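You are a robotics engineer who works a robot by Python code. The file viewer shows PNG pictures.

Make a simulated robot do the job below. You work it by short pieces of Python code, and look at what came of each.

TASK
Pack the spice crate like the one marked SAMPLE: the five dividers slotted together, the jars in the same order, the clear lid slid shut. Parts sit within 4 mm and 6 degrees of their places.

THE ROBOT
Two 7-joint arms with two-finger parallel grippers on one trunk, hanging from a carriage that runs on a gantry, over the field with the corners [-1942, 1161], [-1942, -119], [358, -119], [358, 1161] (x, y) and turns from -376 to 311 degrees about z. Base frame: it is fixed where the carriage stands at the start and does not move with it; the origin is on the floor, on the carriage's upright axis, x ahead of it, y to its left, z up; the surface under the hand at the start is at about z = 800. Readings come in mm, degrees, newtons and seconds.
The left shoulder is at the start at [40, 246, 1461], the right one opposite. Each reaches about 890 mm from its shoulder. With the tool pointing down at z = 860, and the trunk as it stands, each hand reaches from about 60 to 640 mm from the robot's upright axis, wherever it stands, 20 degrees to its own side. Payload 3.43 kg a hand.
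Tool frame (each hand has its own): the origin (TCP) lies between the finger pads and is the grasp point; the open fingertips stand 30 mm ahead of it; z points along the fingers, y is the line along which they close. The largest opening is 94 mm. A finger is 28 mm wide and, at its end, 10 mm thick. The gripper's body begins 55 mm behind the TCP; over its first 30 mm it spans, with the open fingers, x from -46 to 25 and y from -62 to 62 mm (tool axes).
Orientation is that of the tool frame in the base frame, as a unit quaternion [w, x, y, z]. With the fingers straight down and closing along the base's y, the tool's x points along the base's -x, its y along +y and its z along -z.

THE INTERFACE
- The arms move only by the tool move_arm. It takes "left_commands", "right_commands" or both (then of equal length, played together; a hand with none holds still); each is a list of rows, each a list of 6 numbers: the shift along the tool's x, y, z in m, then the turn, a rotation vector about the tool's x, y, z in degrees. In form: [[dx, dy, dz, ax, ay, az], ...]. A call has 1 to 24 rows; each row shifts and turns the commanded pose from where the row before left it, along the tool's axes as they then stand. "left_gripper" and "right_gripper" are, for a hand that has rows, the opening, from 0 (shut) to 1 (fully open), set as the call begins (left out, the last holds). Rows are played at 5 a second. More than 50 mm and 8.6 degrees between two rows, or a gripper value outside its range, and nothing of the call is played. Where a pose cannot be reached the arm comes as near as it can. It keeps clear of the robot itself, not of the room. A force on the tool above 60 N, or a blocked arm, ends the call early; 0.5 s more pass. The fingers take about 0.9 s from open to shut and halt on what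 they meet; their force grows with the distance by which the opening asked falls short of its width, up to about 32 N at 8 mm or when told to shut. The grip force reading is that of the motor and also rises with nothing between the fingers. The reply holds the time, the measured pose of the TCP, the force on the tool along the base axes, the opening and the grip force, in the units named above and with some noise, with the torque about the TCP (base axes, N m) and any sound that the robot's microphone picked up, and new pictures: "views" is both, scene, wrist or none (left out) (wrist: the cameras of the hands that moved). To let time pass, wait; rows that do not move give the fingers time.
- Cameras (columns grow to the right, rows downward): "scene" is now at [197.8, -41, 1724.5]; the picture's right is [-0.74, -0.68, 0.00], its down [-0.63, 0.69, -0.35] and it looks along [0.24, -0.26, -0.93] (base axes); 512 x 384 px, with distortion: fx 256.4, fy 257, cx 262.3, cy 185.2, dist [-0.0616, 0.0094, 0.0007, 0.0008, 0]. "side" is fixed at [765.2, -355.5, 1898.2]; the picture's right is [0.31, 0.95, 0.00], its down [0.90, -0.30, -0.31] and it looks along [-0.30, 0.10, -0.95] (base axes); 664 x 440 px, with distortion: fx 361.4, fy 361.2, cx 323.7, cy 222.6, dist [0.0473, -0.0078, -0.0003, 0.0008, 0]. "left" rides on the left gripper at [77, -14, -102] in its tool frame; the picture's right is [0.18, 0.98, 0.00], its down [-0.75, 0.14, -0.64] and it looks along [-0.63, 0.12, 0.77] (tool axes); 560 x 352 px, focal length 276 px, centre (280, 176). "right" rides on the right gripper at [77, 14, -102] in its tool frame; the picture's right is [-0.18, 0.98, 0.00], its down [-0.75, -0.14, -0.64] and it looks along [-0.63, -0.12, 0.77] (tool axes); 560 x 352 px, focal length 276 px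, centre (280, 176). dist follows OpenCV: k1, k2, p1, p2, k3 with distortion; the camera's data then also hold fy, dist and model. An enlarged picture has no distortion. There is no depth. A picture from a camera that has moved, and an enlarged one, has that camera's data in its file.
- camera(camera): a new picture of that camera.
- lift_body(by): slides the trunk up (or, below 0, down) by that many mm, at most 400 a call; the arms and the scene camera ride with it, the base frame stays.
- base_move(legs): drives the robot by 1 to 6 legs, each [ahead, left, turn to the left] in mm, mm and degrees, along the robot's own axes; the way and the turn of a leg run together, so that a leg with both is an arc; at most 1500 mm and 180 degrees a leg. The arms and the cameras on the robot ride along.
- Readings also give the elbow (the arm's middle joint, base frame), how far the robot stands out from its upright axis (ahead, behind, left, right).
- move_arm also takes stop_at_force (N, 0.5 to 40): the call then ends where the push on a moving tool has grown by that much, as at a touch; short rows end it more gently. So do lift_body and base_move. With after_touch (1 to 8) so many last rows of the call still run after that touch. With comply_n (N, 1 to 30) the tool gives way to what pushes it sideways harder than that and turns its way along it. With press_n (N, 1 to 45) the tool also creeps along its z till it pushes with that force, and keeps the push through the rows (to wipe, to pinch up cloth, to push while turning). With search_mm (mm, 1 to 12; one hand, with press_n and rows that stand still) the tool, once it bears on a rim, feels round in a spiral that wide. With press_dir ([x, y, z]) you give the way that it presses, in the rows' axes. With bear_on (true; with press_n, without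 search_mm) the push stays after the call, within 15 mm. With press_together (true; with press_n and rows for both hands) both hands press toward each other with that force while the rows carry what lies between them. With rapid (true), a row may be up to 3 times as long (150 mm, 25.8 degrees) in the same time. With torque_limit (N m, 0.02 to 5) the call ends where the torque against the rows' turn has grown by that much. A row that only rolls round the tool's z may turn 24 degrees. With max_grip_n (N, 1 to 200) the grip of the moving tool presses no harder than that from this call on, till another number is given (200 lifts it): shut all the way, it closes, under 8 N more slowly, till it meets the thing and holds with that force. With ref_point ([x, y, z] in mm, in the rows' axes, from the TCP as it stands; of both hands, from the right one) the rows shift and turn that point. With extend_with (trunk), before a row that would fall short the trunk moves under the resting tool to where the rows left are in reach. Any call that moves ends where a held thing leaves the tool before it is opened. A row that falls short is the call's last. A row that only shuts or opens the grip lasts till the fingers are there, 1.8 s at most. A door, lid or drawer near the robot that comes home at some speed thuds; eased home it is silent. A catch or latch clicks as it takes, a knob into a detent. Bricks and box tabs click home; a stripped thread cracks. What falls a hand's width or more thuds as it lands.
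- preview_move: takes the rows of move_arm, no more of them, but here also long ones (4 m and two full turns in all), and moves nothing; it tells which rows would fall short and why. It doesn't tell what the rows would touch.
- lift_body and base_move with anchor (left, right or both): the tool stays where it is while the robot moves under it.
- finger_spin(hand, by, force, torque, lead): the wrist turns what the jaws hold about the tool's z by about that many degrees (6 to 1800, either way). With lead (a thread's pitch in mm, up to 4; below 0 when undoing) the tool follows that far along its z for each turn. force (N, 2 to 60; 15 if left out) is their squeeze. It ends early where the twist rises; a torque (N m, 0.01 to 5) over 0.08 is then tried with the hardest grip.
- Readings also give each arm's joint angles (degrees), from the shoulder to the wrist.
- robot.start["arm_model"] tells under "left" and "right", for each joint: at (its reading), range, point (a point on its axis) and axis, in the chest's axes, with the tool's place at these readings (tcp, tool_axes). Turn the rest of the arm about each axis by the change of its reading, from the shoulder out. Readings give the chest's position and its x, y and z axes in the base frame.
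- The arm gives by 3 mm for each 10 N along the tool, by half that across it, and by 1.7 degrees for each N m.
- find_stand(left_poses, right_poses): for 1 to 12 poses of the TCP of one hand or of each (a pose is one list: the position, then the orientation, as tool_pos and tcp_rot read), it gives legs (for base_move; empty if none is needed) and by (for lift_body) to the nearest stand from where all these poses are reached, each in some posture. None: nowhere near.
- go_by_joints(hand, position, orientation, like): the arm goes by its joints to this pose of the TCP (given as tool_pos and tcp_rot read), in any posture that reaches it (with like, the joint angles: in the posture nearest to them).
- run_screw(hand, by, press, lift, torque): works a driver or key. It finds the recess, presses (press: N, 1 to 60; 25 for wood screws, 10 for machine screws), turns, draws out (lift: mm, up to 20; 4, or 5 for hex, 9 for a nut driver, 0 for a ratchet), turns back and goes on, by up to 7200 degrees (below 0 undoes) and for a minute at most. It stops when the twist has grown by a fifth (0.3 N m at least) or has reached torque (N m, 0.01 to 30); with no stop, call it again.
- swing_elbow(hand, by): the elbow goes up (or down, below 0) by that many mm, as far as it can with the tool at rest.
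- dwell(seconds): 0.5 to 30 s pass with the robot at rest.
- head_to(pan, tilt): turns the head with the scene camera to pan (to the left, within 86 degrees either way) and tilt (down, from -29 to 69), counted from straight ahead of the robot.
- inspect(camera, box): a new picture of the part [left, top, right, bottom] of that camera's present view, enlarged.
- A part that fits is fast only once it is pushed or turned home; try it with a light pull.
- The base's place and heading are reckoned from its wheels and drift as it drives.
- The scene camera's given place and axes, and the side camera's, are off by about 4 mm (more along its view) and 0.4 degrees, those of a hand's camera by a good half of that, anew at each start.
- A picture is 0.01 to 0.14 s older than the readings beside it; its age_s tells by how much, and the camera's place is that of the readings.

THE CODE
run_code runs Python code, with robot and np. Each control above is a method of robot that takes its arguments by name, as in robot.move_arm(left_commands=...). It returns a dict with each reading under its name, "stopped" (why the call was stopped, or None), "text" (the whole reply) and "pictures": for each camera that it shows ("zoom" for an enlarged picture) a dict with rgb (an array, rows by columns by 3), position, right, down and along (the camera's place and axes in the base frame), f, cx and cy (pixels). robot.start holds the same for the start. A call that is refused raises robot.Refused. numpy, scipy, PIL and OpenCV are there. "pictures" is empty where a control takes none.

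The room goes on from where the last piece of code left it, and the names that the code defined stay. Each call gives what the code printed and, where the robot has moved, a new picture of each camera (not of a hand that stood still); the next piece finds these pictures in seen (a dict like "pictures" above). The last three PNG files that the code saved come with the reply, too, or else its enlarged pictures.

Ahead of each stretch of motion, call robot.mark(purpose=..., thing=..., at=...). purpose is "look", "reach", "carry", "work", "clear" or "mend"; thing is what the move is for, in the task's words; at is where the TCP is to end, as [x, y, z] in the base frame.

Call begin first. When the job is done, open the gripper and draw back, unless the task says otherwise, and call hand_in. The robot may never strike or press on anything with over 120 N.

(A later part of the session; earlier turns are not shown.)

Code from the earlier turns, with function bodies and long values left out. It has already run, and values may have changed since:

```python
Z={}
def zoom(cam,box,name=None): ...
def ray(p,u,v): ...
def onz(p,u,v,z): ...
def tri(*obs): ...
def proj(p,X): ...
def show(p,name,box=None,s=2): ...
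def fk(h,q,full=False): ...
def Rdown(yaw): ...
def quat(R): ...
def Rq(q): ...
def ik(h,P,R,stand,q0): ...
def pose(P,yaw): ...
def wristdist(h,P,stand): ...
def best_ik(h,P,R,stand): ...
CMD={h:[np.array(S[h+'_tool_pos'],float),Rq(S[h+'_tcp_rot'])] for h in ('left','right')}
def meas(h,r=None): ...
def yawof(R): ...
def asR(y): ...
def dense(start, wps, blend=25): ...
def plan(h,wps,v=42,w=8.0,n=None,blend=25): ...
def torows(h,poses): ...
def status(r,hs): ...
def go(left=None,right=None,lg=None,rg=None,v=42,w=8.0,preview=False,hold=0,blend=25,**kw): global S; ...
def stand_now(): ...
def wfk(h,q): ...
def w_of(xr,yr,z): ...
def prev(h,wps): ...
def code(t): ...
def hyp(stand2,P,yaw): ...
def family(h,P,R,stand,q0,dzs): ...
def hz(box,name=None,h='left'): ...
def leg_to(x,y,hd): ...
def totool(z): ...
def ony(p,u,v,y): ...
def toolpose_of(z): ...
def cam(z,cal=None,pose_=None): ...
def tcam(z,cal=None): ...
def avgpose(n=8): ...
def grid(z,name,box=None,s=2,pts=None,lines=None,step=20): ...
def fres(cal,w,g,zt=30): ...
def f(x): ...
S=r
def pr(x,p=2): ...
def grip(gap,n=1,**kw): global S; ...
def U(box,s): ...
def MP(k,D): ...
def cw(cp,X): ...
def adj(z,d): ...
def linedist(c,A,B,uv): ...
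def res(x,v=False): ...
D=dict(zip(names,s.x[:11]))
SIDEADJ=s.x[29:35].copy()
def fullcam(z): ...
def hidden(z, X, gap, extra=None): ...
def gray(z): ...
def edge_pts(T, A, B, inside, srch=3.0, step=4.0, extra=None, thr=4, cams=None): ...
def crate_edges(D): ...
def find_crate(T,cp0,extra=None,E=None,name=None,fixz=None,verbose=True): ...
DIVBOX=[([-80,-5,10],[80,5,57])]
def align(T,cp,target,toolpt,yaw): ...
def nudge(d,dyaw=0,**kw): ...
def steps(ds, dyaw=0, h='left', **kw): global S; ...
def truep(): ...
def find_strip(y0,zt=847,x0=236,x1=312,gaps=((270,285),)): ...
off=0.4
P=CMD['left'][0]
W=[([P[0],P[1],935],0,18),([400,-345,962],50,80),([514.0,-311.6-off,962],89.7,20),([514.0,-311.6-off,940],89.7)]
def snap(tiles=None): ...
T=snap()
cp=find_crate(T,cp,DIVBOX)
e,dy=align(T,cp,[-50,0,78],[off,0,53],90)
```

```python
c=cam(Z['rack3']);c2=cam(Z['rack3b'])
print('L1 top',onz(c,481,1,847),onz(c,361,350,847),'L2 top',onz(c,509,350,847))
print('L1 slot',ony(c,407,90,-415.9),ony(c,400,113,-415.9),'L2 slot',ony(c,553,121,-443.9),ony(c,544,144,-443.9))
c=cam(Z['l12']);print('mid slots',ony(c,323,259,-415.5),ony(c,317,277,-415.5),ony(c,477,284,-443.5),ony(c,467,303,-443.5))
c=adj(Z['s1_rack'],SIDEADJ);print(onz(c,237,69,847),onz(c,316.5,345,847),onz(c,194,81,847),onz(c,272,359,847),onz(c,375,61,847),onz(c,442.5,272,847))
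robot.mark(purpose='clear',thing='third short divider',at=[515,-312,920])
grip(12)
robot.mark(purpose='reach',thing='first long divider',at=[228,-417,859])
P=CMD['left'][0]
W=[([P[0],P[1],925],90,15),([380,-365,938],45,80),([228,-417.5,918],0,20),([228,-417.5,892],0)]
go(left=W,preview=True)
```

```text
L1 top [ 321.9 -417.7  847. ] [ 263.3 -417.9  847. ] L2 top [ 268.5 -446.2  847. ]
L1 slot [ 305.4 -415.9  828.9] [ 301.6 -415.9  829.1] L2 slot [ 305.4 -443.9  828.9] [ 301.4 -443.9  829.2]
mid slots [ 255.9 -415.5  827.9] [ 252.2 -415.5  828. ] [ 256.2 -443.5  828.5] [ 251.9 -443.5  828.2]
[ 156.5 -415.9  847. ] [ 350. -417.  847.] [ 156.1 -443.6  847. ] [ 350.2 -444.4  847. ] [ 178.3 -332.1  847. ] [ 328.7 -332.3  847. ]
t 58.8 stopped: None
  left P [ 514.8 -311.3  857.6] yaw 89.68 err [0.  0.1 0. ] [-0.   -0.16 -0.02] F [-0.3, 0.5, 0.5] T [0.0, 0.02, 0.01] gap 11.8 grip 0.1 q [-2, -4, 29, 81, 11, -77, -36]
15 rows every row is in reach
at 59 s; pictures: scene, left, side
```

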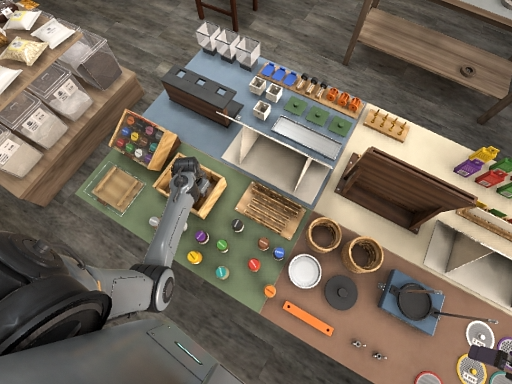

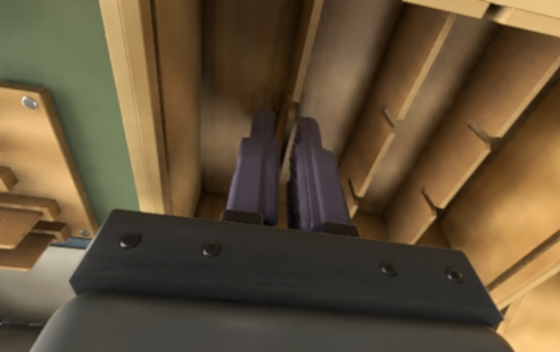

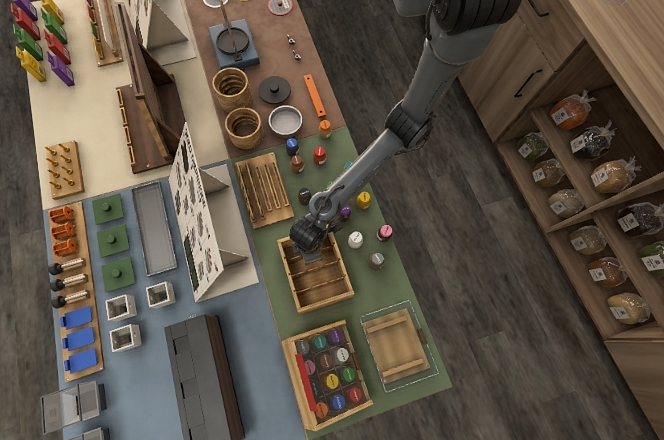

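```python
go(left=W,lg=12)
T,dy=find_strip(-417.7,x0=222,x1=288,gaps=())
zoom('scene',[235,165,325,240],'c14')
```

```text
t 62.2 stopped: None
  left P [ 228.2 -417.8  891. ] yaw -0.11 err [ 0.2 -0.3 -1. ] [ 0.   -0.34 -0.11] F [-0.2, -0.6, -0.3] T [-0.03, 0.0, 0.02] gap 11.8 grip 0.1 q [13, 0, -14, 67, -14, -80, -58]
  edge 22 y -416.10 slope -0.10 deg
  edge 28 y -419.09 slope -0.10 deg
  strip y -417.60, tool at [ 228.73 -419.03  851.15] dy 1.44
at 62 s; pictures: scene, left, side, 665_zoom.png, 666_zoom.png, 667_zoom.png
```

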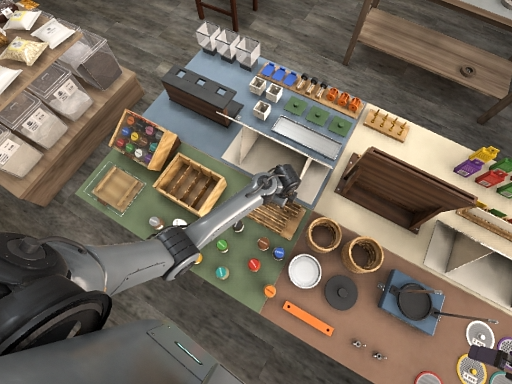

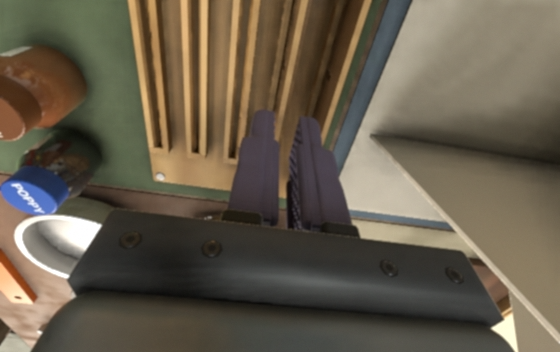

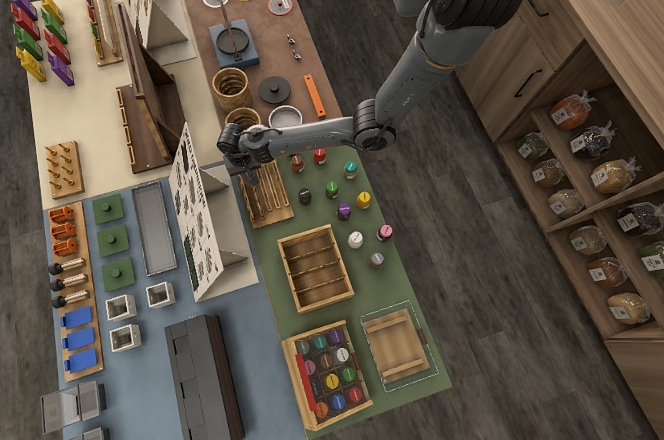

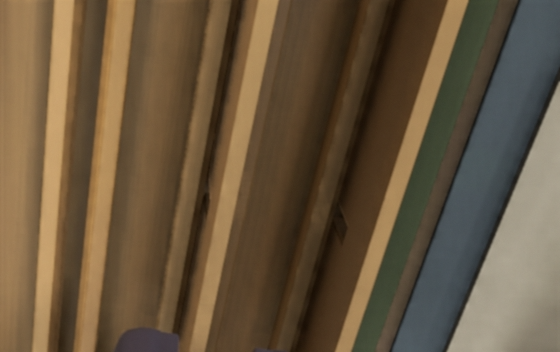

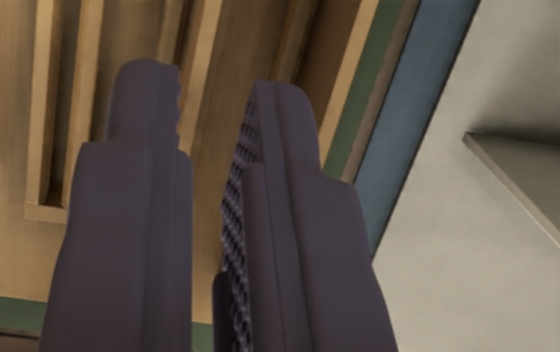

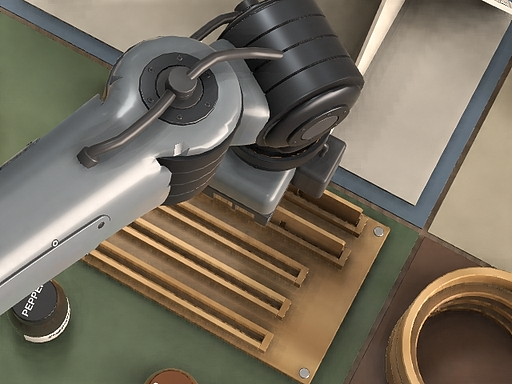

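```python
nudge([0,dy*.8,-31],v=16,stop_at_force=8)
if not S['stopped']:
    grip(0);z=hz([260,50,380,125],'l15');grid(z,'g1');print(pr(toolpose_of(z)[0]))
```

```text
t 63.8 stopped: None
  left P [ 229.4 -417.   859.9] yaw -0.11 err [ 1.4 -0.6 -1.1] [ 0.   -0.34 -0.11] F [0.1, -0.2, -0.3] T [-0.01, -0.05, -0.02] gap 11.8 grip 0.0 q [14, 0, -16, 60, -13, -74, -57]
t 64.5 stopped: None
  left P [ 229.4 -417.   859.9] yaw -0.11 err [ 1.4 -0.6 -1.1] [ 0.   -0.34 -0.11] F [0.4, -0.4, -0.1] T [0.0, 0.01, -0.01] gap 2.0 grip 32.3 q [14, 0, -16, 60, -13, -74, -57]
[ 228.2  -416.81  860.83]
at 65 s; pictures: scene, left, side, g1.png
```

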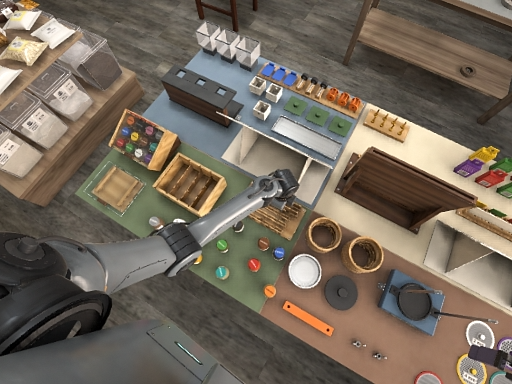

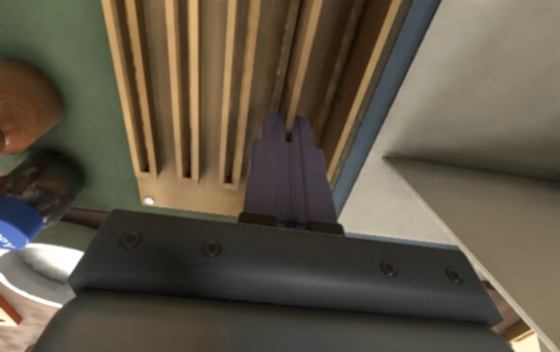

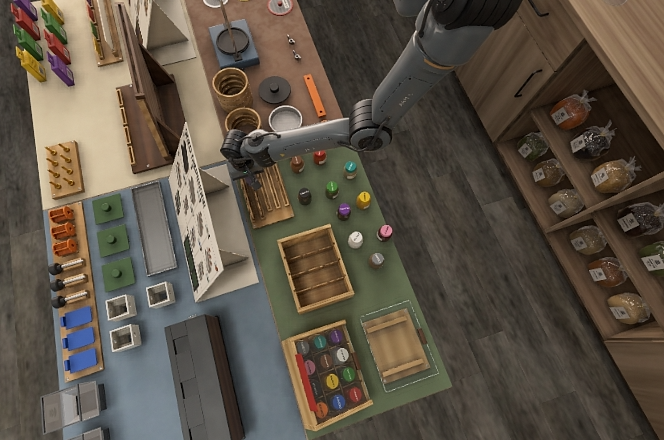

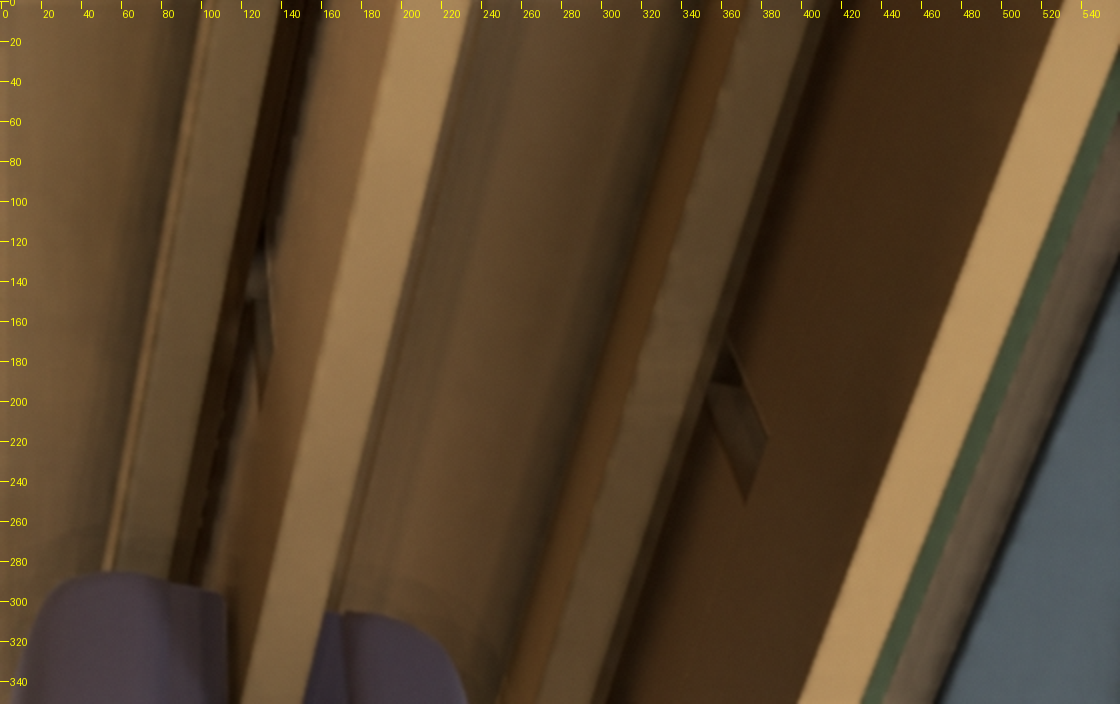

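```python
Tt=tcam(Z['l15'])
for zt in (31,31.8,32.6): print(zt,onz(Tt,136,172,zt),onz(Tt,129,207,zt),onz(Tt,384,218,zt),onz(Tt,372,252,zt))
off=(onz(Tt,136,172,31.8)[0]+onz(Tt,129,207,31.8)[0])/2;print(off)
P=CMD['left'][0]
robot.mark(purpose='carry',thing='first long divider',at=[540,-337,858])
W=[([P[0],P[1],900],0,12),([270,-390,950],0,40),([564.6-off,-336.9,962],-0.3,20),([564.6-off,-336.9,939],-0.3)]
go(left=W,v=40,preview=True)
go(left=W,v=40)
zoom('side',[275,225,365,315],'s16');zoom('scene',[150,145,235,225],'c16');hz([0,0,560,352],'l16')
```

```text
31 [28.  -1.7 31. ] [24.1 -1.7 31. ] [27.9 25.7 31. ] [23.9 25.6 31. ]
31.8 [27.7 -1.7 31.8] [23.8 -1.6 31.8] [27.6 25.9 31.8] [23.5 25.9 31.8]
32.6 [27.4 -1.6 32.6] [23.4 -1.5 32.6] [27.2 26.2 32.6] [23.2 26.1 32.6]
25.72966491010189
12 rows every row is in reach
t 67.3 stopped: None
  left P [ 538.2 -339.5  938.1] yaw -0.23 err [-0.7 -2.6 -0.9] [0.   0.   0.07] F [0.7, -0.8, -0.9] T [0.0, -0.01, 0.01] gap 2.0 grip 32.0 q [0, 1, 37, 89, -34, -90, -88]
at 67 s; pictures: scene, left, side, 675_zoom.png, 676_zoom.png, 677_zoom.png
```

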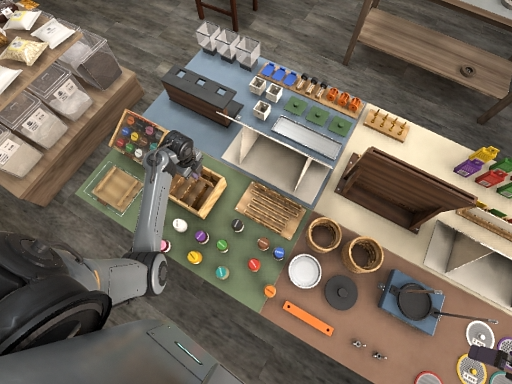

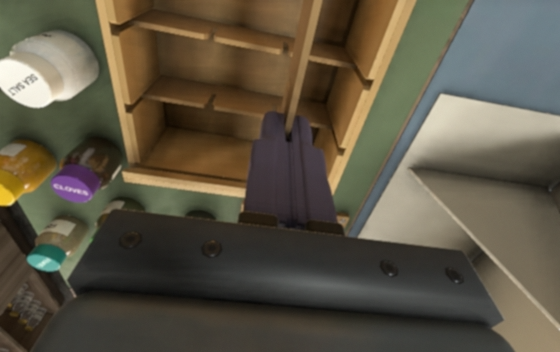

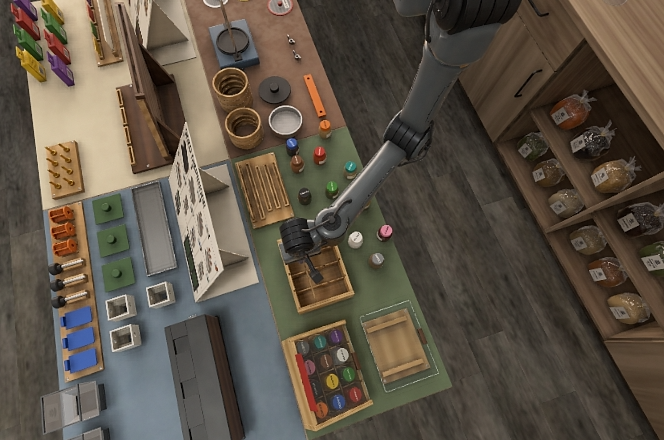

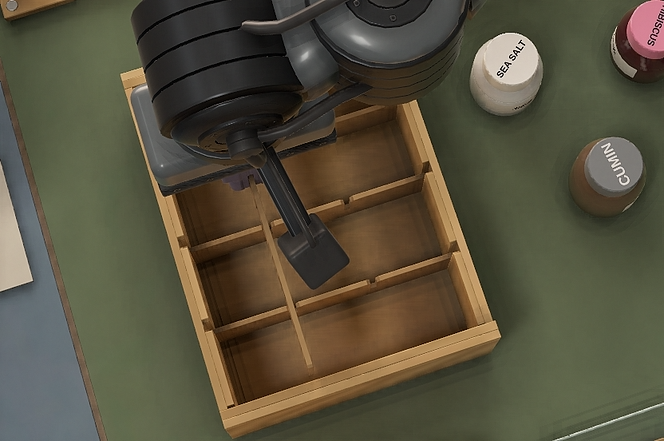

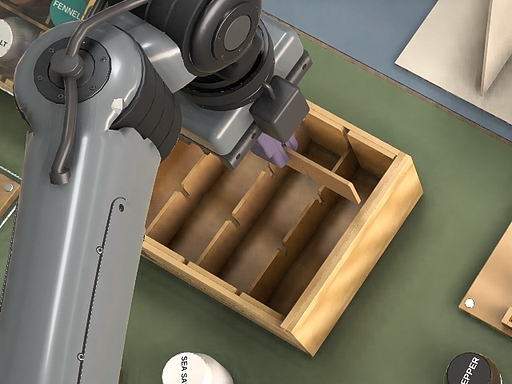

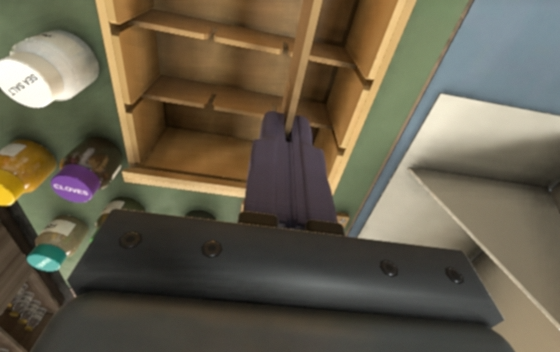

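```python
def crate_edges0(D):
    L,W,H,Hf,Wi,Li,p=[D[k] for k in ('L','W','H','Hf','Wi','Li','p')];E={}
    E['xm']=([-L,-W+3,H],[-L,W-3,H],[1,0,0]);E['xmi']=([-Li,-Wi+3,H],[-Li,Wi-3,H],[-1,0,0])
    E['back']=([-L+3,-W,H],[L-3,-W,H],[0,1,0]);E['front']=([-Li+3,W,Hf],[Li-3,W,Hf],[0,-1,0])
    for k in range(4):
        E['bi%d'%k]=([(k-2)*p+7,-Wi,H],[(k-1)*p-7,-Wi,H],[0,-1,0]);E['fi%d'%k]=([(k-2)*p+7,Wi,Hf],[(k-1)*p-7,Wi,Hf],[0,1,0])
    return {k:tuple(np.array(a,float) for a in v) for k,v in E.items()}
LONGBOX=[([-75,-4,10],[126,4,57])]
T=snap();cp=find_crate(T,cp,LONGBOX,E=crate_edges0(D));e,dy=align(T,cp,[0,-25,78],[off,0,53],0)
Z['l16A']=hz([180,10,320,120]);grid(Z['l16A'],'g1')
zoom('side',[305,270,345,310],'s16b');grid(Z['s16b'],'g2',(180,60,480,400),3)
zoom('scene',[195,165,235,205],'c16b');grid(Z['c16b'],'g3',(150,40,400,300),4)
```

```text
crate [ 564.9  -313.16  800.88   -0.34] {'xm': (20, -0.0, 0.1), 'xmi': (18, 0.0, 0.2), 'back': (28, -0.0, 0.2), 'front': (26, -0.1, 0.2), 'fi0': (9, -0.1, 0.1), 'bi1': (9, 0.2, 0.0), 'fi1': (9, 0.3, 0.1), 'bi2': (8, 0.1, 0.0), 'fi2': (2, 0.4, 0.0)}
to go [ 1.1   2.4  -7.71] yaw -0.19 camtool [ 537.68 -340.15  939.64] tilt [-0.03 -0.12]
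at 67 s; pictures: g1.png, g2.png, g3.png
```

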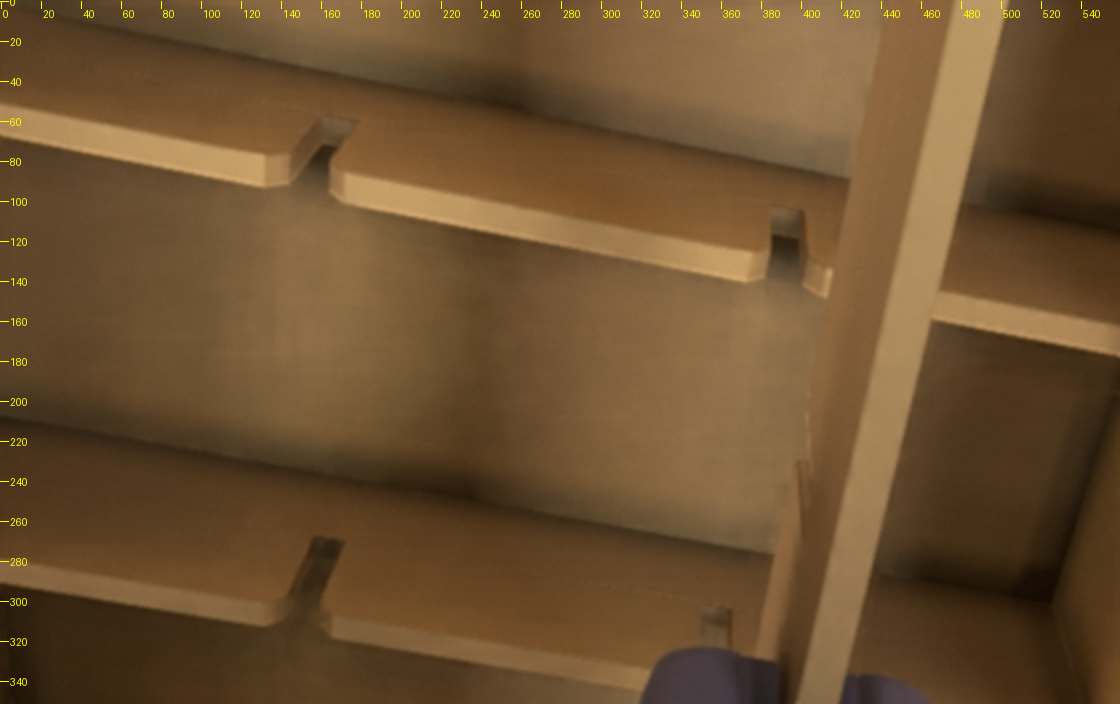

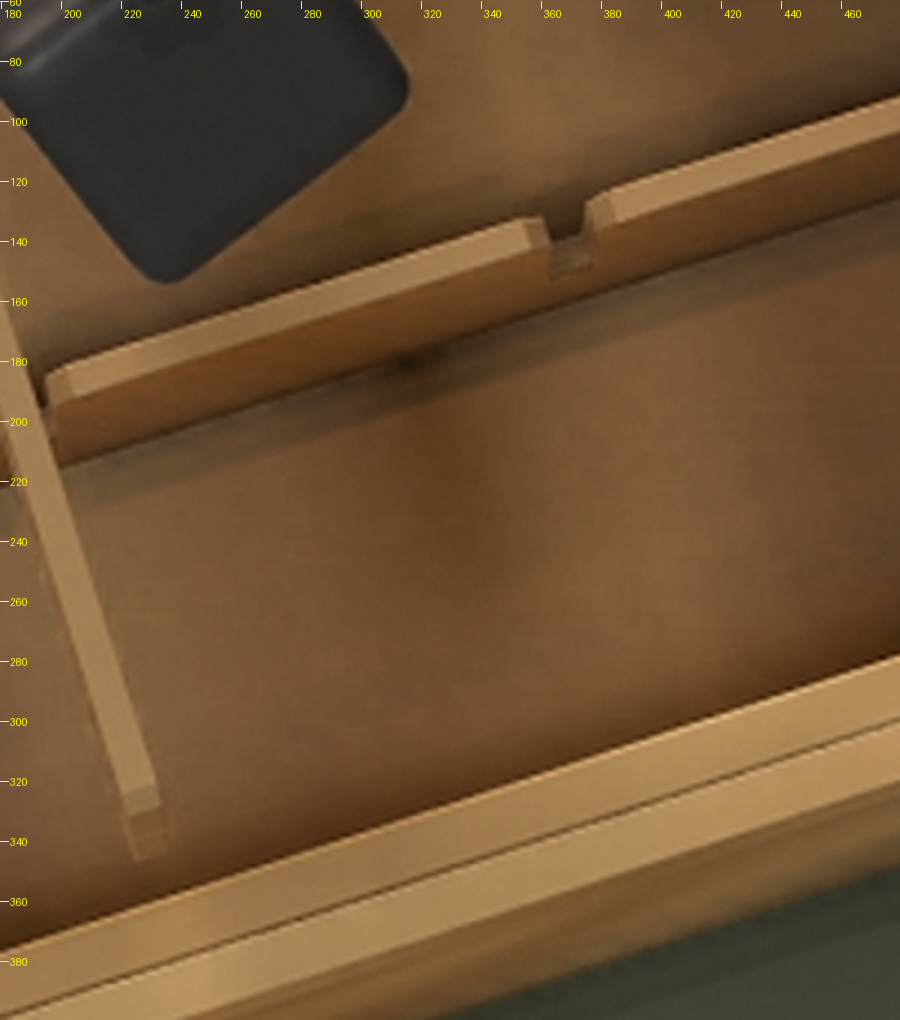

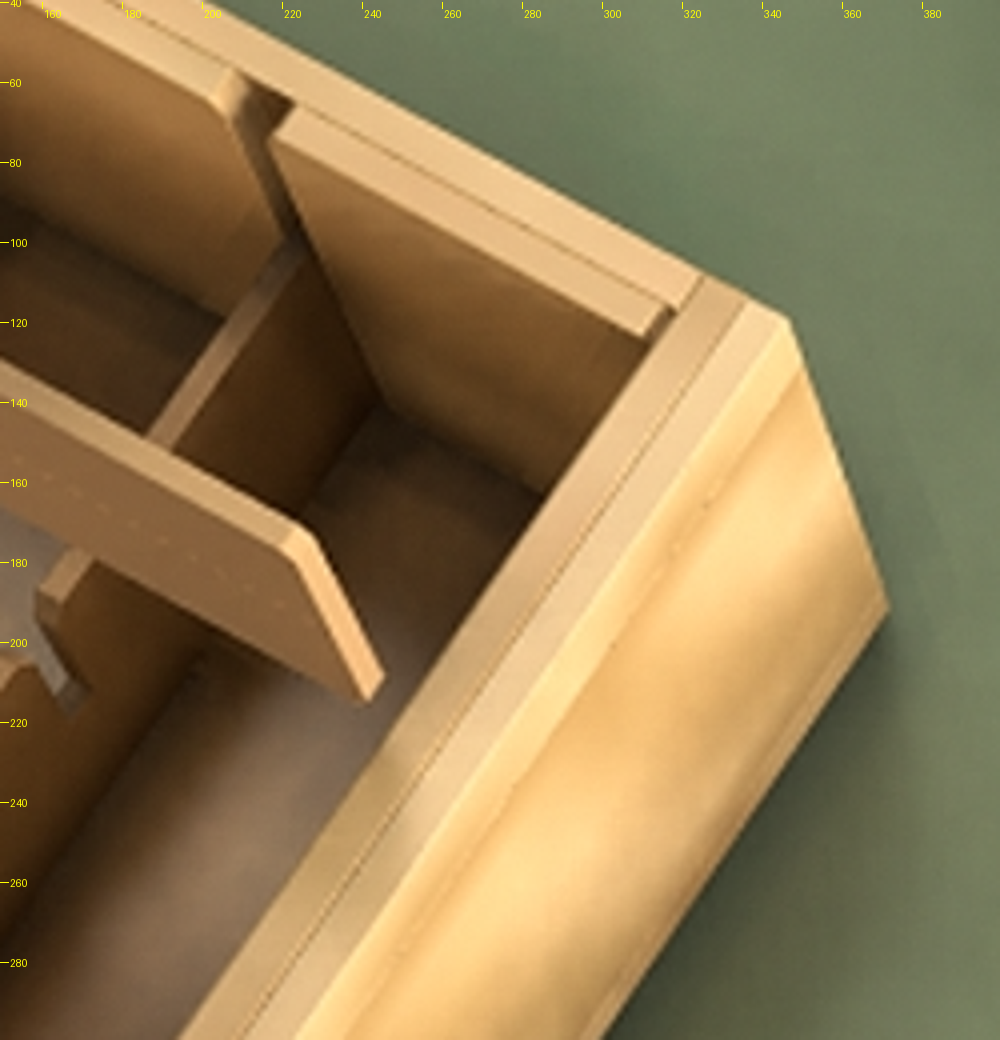

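```python
u=U((180,60),3);c=adj(Z['s16b'],SIDEADJ)
for dz in (8,9.2,10.5):
    print(dz,'+x end',onz(c,*u(152,858),877.7+dz),'top',onz(c,*u(144,809),877.7+dz+37),'wall',onz(c,*u(0,950),877.7),onz(c,*u(900,655),877.7))
print('slots side',onz(c,*u(506,238),846),onz(c,*u(614,206),846),onz(c,*u(68,380),846))
u=U((150,40),4);c=Z['c16b']
for dz in (8,9.2,10.5):
    print(dz,'-x end',onz(c,*u(376,690),877.7+dz),'top',onz(c,*u(307,547),877.7+dz+37),'wall',onz(c,*u(700,272),877.7),onz(c,*u(180,1030),877.7))
u=U((0,0),2);c=cam(Z['l16A'])
for zt in (846,847.5):
  print(zt,[onz(c,*u(*p),zt) for p in ((264,170),(346,186),(746,266),(830,283),(263,613),(334,626))])
```

```text
8 +x end [ 661.  -339.1  885.7] top [ 661.1 -339.   922.7] wall [ 663.4 -353.4  877.7] [ 664.  -274.   877.7]
9.2 +x end [ 661.2 -339.1  886.9] top [ 661.2 -339.   923.9] wall [ 663.4 -353.4  877.7] [ 664.  -274.   877.7]
10.5 +x end [ 661.3 -339.1  888.2] top [ 661.4 -339.   925.2] wall [ 663.4 -353.4  877.7] [ 664.  -274.   877.7]
slots side [ 615.7 -292.6  846. ] [ 616.  -282.7  846. ] [ 615.4 -332.9  846. ]
8 -x end [ 465.  -336.7  885.7] top [ 464.9 -336.9  922.7] wall [ 464.9 -390.9  877.7] [ 464.8 -300.4  877.7]
9.2 -x end [ 464.6 -336.5  886.9] top [ 464.4 -336.6  923.9] wall [ 464.9 -390.9  877.7] [ 464.8 -300.4  877.7]
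10.5 -x end [ 464.1 -336.2  888.2] top [ 463.9 -336.3  925.2] wall [ 464.9 -390.9  877.7] [ 464.8 -300.4  877.7]
846 [array([ 564.2, -284.1,  846. ]), array([ 564.2, -292.3,  846. ]), array([ 563.9, -333.7,  846. ]), array([ 563.8, -342.7,  846. ]), array([ 515.3, -284.2,  846. ]), array([ 515.2, -292.5,  846. ])]
847.5 [array([ 564.6, -284.4,  847.5]), array([ 564.6, -292.5,  847.5]), array([ 564.3, -333.6,  847.5]), array([ 564.2, -342.5,  847.5]), array([ 516.1, -284.5,  847.5]), array([ 515.9, -292.8,  847.5])]
at 67 s; pictures: none, as the robot has not moved
```

```python
robot.mark(purpose='work',thing='first long divider',at=[539,-337,858])
steps([[0.8,1.4,-2.5],[0.4,0.7,-1.5]],dyaw=-0.1)
T=snap();cp=find_crate(T,cp,LONGBOX,E=crate_edges0(D));e,dy=align(T,cp,[0,-25,78],[off,0,53],0)
```

```text
t 68.1 stopped: None
  left P [ 538.9 -335.2  936.3] yaw -0.11 err [-1.2 -0.4  1.3] [0.   0.   0.29] F [-0.2, 0.0, -1.4] T [0.02, 0.02, -0.01] gap 2.0 grip 32.3 q [0, 1, 37, 89, -34, -89, -88]
crate [ 564.23 -311.96  801.63   -0.44] {'xm': (19, -0.0, 0.1), 'xmi': (17, -0.0, 0.2), 'back': (29, -0.1, 0.2), 'front': (27, -0.1, 0.2), 'bi0': (1, 0.3, 0.0), 'fi0': (9, -0.0, 0.1), 'bi1': (9, 0.1, 0.0), 'fi1': (9, 0.2, 0.0), 'bi2': (9, 0.1, 0.0), 'fi2': (2, 0.4, 0.0)}
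to go [ 0.17 -0.95 -3.65] yaw -0.22 camtool [ 537.89 -335.55  936.32] tilt [-0.03 -0.14]
at 68 s; pictures: scene, left, side, 692_zoom.png, 693_zoom.png, 694_zoom.png
```

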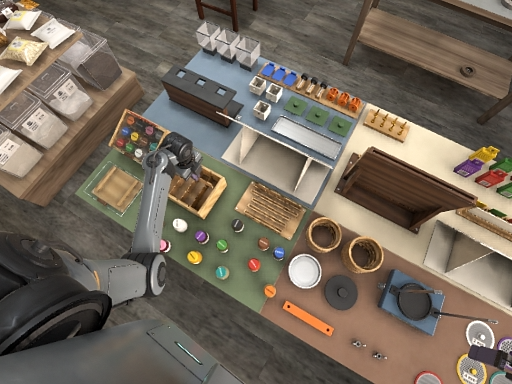

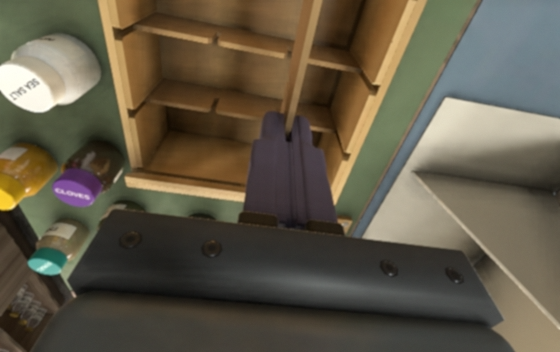

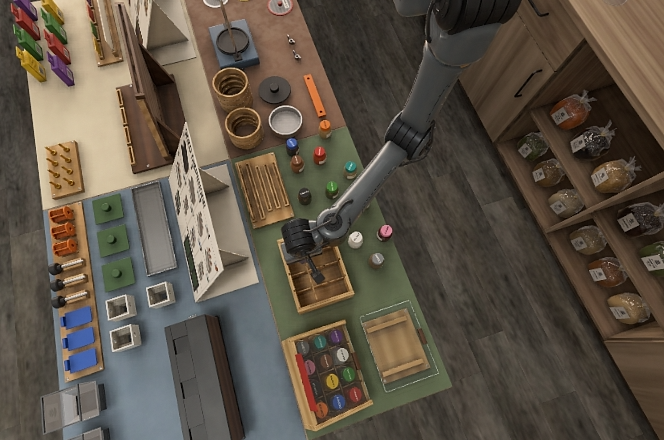

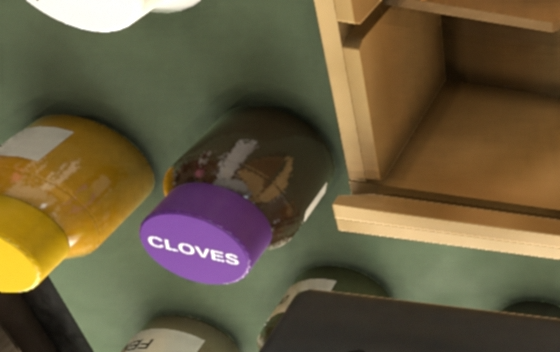

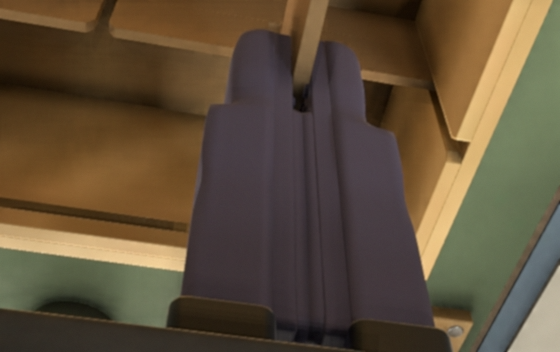

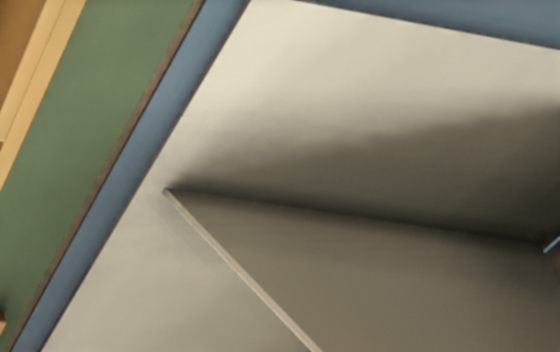

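```python
steps([[0,0,-3]]*3+[[0,-0.6,-10],[0,0,-10]]+[[0,0,-4]]*3+[[0,0,-10]]*3+[[0,0,-1.5]]*8,dyaw=-0.1,stop_at_force=6)
print(pr(toolpose_of(hz([0,0,560,352]))[0]))
z=zoom('side',[275,225,365,315],'s17')
```

```text
['time_s: 73.0', "left joints allow a turn about the tool's z of: [180.0, -360.0]", "stopped in row 17 (left hand): the force on the tool changed by as much as was asked; the commanded pose now lies on the row's line, as far along as the tool got"]
t 73.0 stopped: stopped in row 17 (left hand): the force on the tool changed by as much as was asked; the commanded pose now lies on the row's line, as far along as the tool got
  left P [ 539.6 -336.9  859.4] yaw -0.57 err [0. 0. 0.] [ 0.11 -0.23 -0.07] F [-0.6, -0.2, 0.1] T [-0.04, -0.06, -0.01] gap 2.0 grip 32.4 q [-1, 7, 28, 74, -25, -75, -89]
[ 540.82 -337.46  859.95]
at 73 s; pictures: scene, left, side, 697_zoom.png, 698_zoom.png
```

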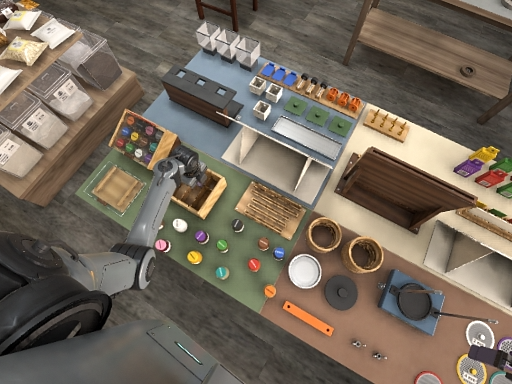

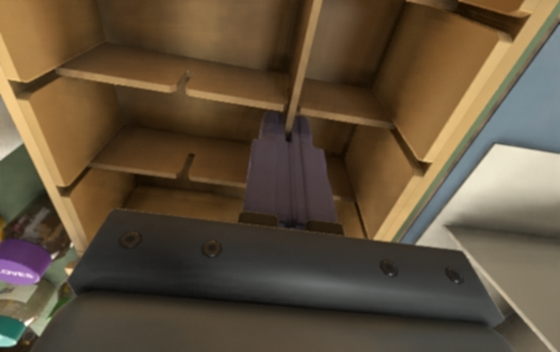

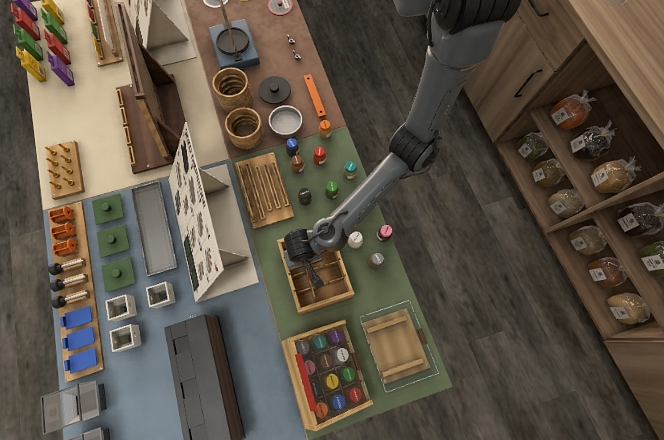

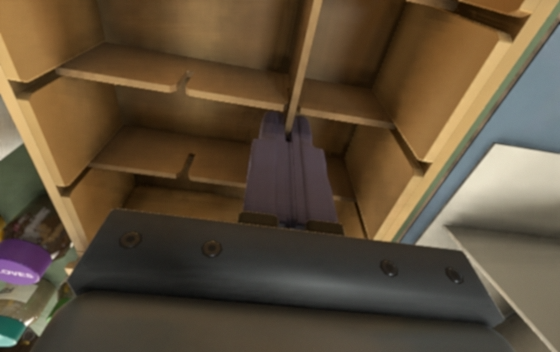

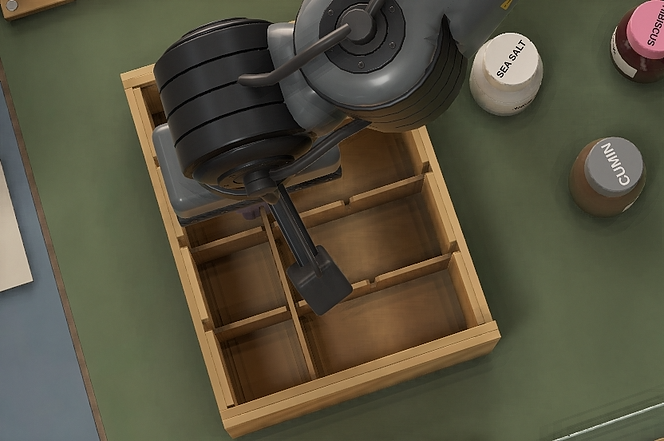

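```python
Z['l17']=hz([245,65,345,128])
robot.mark(purpose='clear',thing='first long divider',at=[540,-337,920])
grip(12)
robot.mark(purpose='reach',thing='second long divider',at=[228,-446,859])
P=CMD['left'][0]
W=[([P[0],P[1],922],0,15),([330,-400,918],0,60),([228,-445.5,903],0,12),([228,-445.5,890],0)]
go(left=W,preview=True)
go(left=W,lg=12)
T,dy=find_strip(-445.8,x0=222,x1=288,gaps=())
zoom('scene',[240,150,330,230],'c18');zoom('side',[200,120,290,200],'s18');grid(Z['l17'],'g1');grid(Z['c18'],'g2',s=1.5);grid(Z['s18'],'g3',s=1.5)
```

```text
t 73.7 stopped: None
  left P [ 539.  -336.2  859.6] yaw -0.57 err [-0.6  0.7  0.2] [ 0.11 -0.23 -0.07] F [-0.1, -0.6, 0.6] T [-0.02, -0.01, -0.01] gap 11.7 grip 0.0 q [-1, 7, 28, 74, -25, -75, -89]
11 rows every row is in reach
t 76.4 stopped: None
  left P [ 226.5 -443.9  890.8] yaw -0.11 err [-1.5  1.6  0.8] [ 0.11 -0.34 -0.11] F [0.7, 0.4, -0.2] T [0.02, 0.01, 0.03] gap 11.7 grip 0.1 q [18, -2, -13, 61, -11, -78, -61]
  edge 15 y -443.83 slope 0.05 deg
  edge 33 y -446.80 slope -0.02 deg
  strip y -445.31, tool at [ 226.92 -444.41  850.85] dy -0.91
at 76 s; pictures: scene, left, side, g1.png, g2.png, g3.png
```

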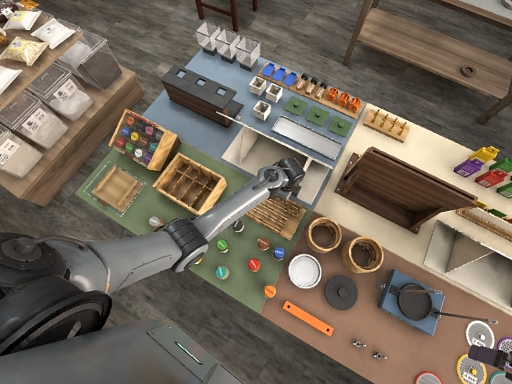

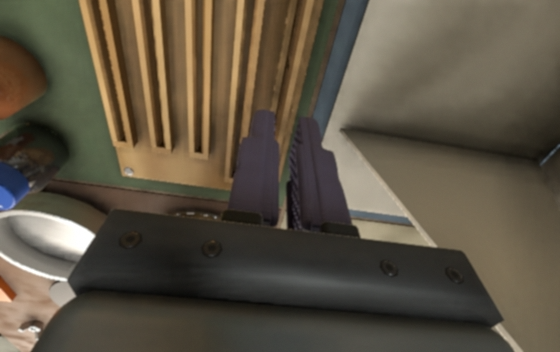

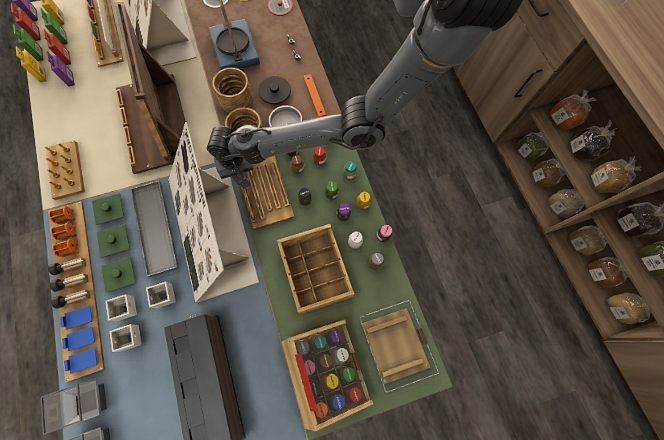

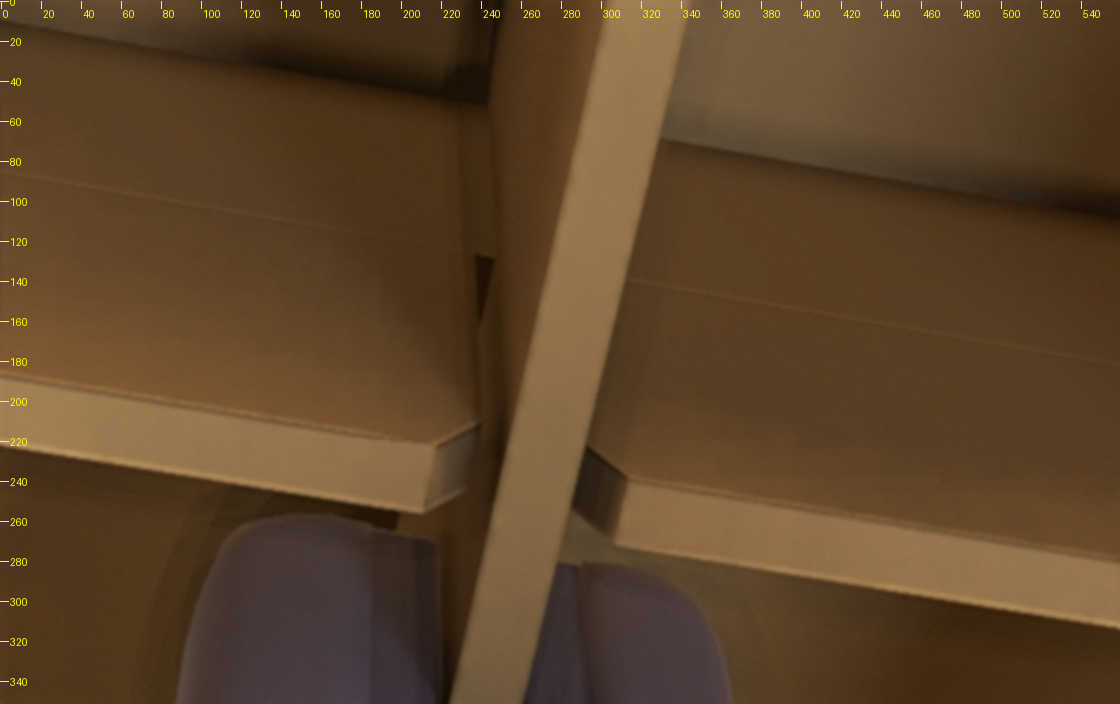

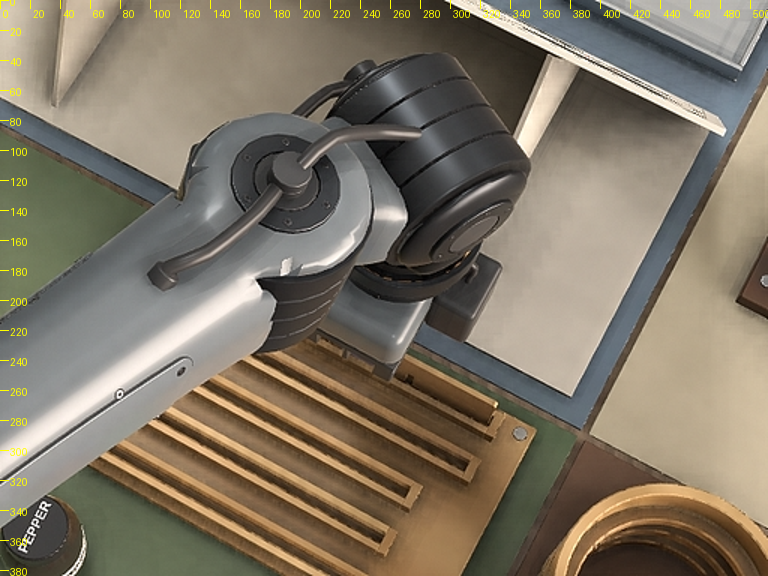

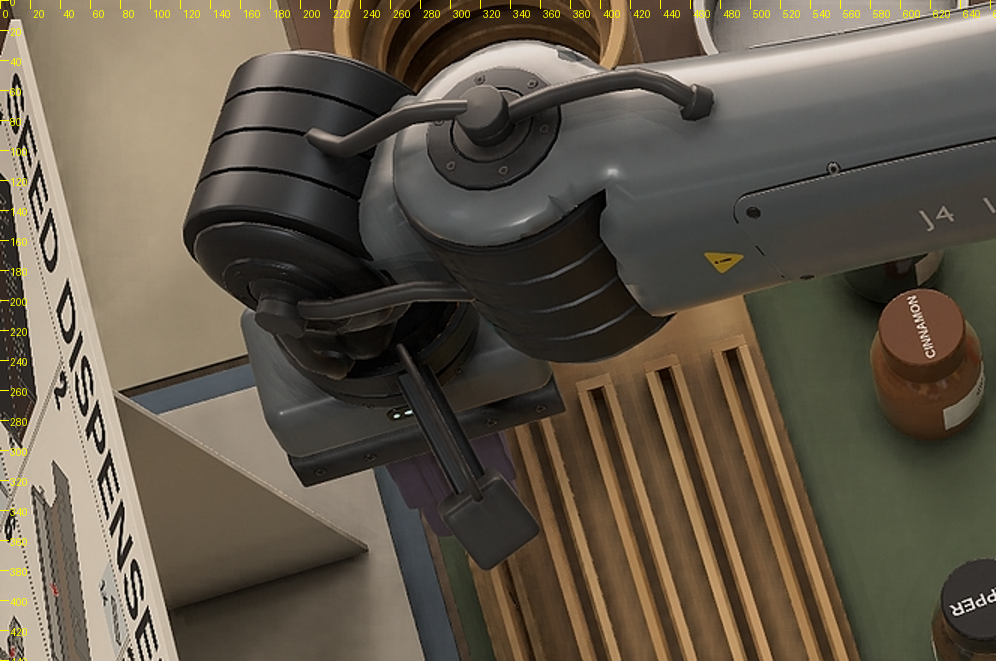

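```python
nudge([1.0,dy*.8,-30.7],v=16,stop_at_force=8)
if not S['stopped']:
    grip(0);z=hz([260,50,380,125],'l19');grid(z,'g1');print(pr(toolpose_of(z)[0]))
```

```text
t 78.0 stopped: None
  left P [ 228.2 -444.1  858.6] yaw -0.11 err [-0.8  2.1 -0.7] [ 0.11 -0.23 -0.11] F [-0.6, -0.4, -0.5] T [0.03, -0.01, 0.02] gap 11.7 grip 0.1 q [20, -2, -14, 52, -10, -72, -61]
t 78.8 stopped: None
  left P [ 228.1 -444.5  858.8] yaw -0.11 err [-0.9  1.7 -0.5] [ 0.   -0.23 -0.11] F [0.0, -0.7, 0.6] T [-0.01, 0.04, 0.03] gap 1.8 grip 31.8 q [20, -2, -14, 52, -10, -72, -61]
[ 229.21 -445.82  858.98]
at 79 s; pictures: scene, left, side, g1.png
```

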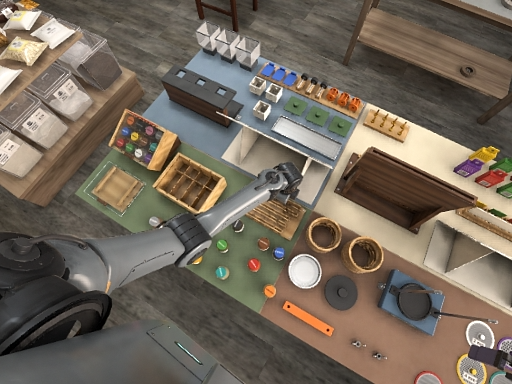

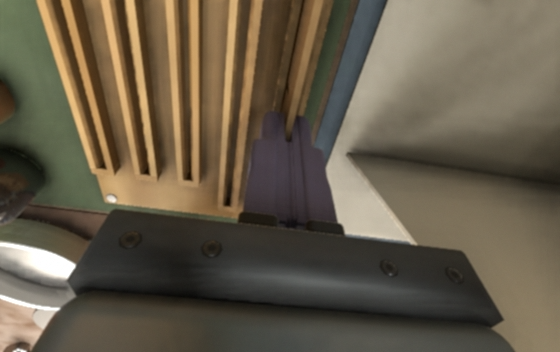

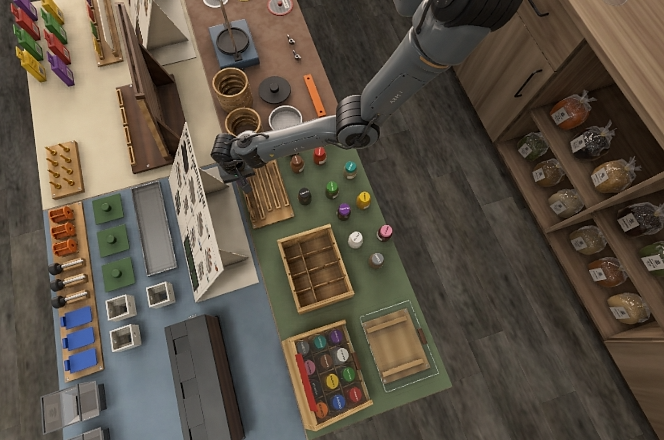

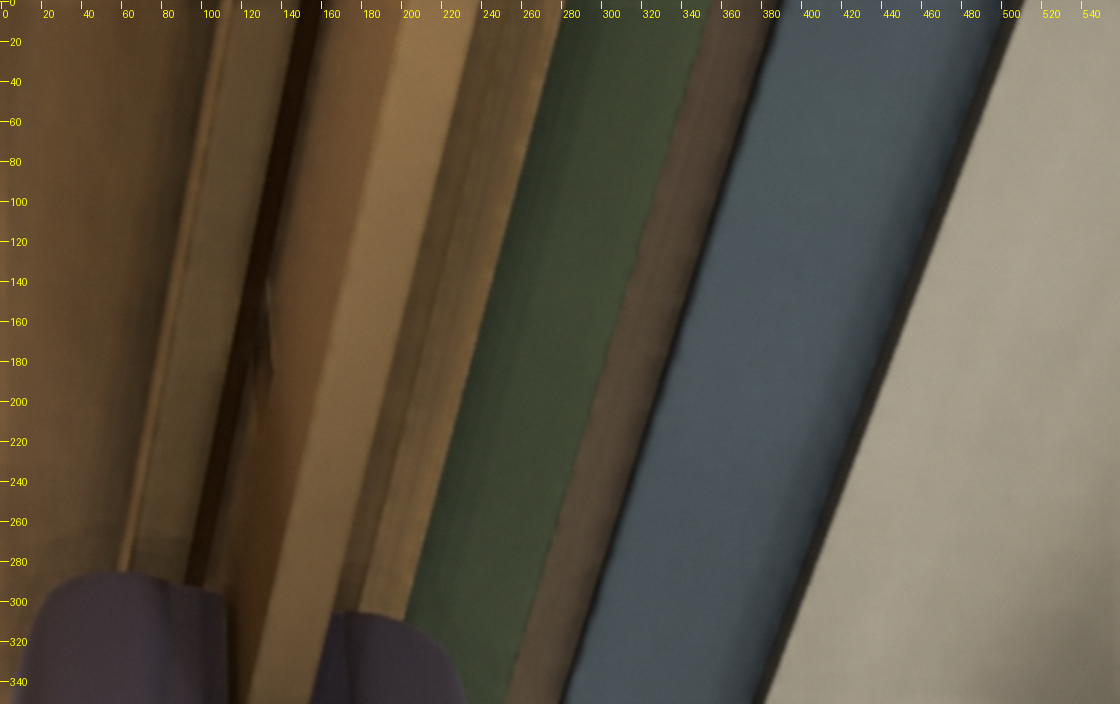

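```python
Tt=tcam(Z['l19']);off=(onz(Tt,136,186,30.4)[0]+onz(Tt,129,221,30.4)[0])/2;print(off)
P=CMD['left'][0]
robot.mark(purpose='carry',thing='second long divider',at=[540,-287,858])
W=[([P[0],P[1],888],0,10),([275,-395,945],0,45),([565.6-off,-286.0,958],-0.4,20),([565.6-off,-286.0,935.5],-0.4)]
go(left=W,v=40,preview=True)
go(left=W,v=40)
T=snap();cp=find_crate(T,cp,LONGBOX,E=crate_edges0(D));e,dy=align(T,cp,[0,25,78],[off,0,51.6],0)
zoom('side',[318,265,358,305],'s20');grid(Z['s20'],'g2',(150,100,480,440),3)
zoom('scene',[186,175,226,215],'c20');grid(Z['c20'],'g3',(150,40,400,300),4)
grid(hz([260,50,380,125],'l20'),'g1')
```

```text
24.780007256904955
12 rows every row is in reach
t 81.5 stopped: None
  left P [ 539.6 -283.9  935.7] yaw -0.11 err [-1.2  2.1  0.2] [ 0.11 -0.23  0.29] F [0.3, -0.9, 0.0] T [0.01, -0.04, 0.03] gap 1.8 grip 31.8 q [-6, -5, 40, 98, -29, -89, -97]
crate [ 564.17 -312.11  800.16   -0.22] {'xm': (14, -0.1, 0.3), 'xmi': (12, 0.4, 0.4), 'back': (39, 0.0, 0.1), 'front': (29, -0.1, 0.1), 'bi0': (9, -0.2, 0.1), 'fi0': (9, -0.0, 0.1), 'bi1': (9, -0.1, 0.1), 'fi1': (8, 0.3, 0.1), 'bi2': (9, 0.0, 0.1), 'fi2': (5, 0.4, 0.0)}
to go [ 0.71 -2.47 -5.84] yaw -0.16 camtool [ 538.29 -284.44  935.33] tilt [ 0.16 -0.4 ]
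at 82 s; pictures: scene, left, side, g2.png, g3.png, g1.png
```

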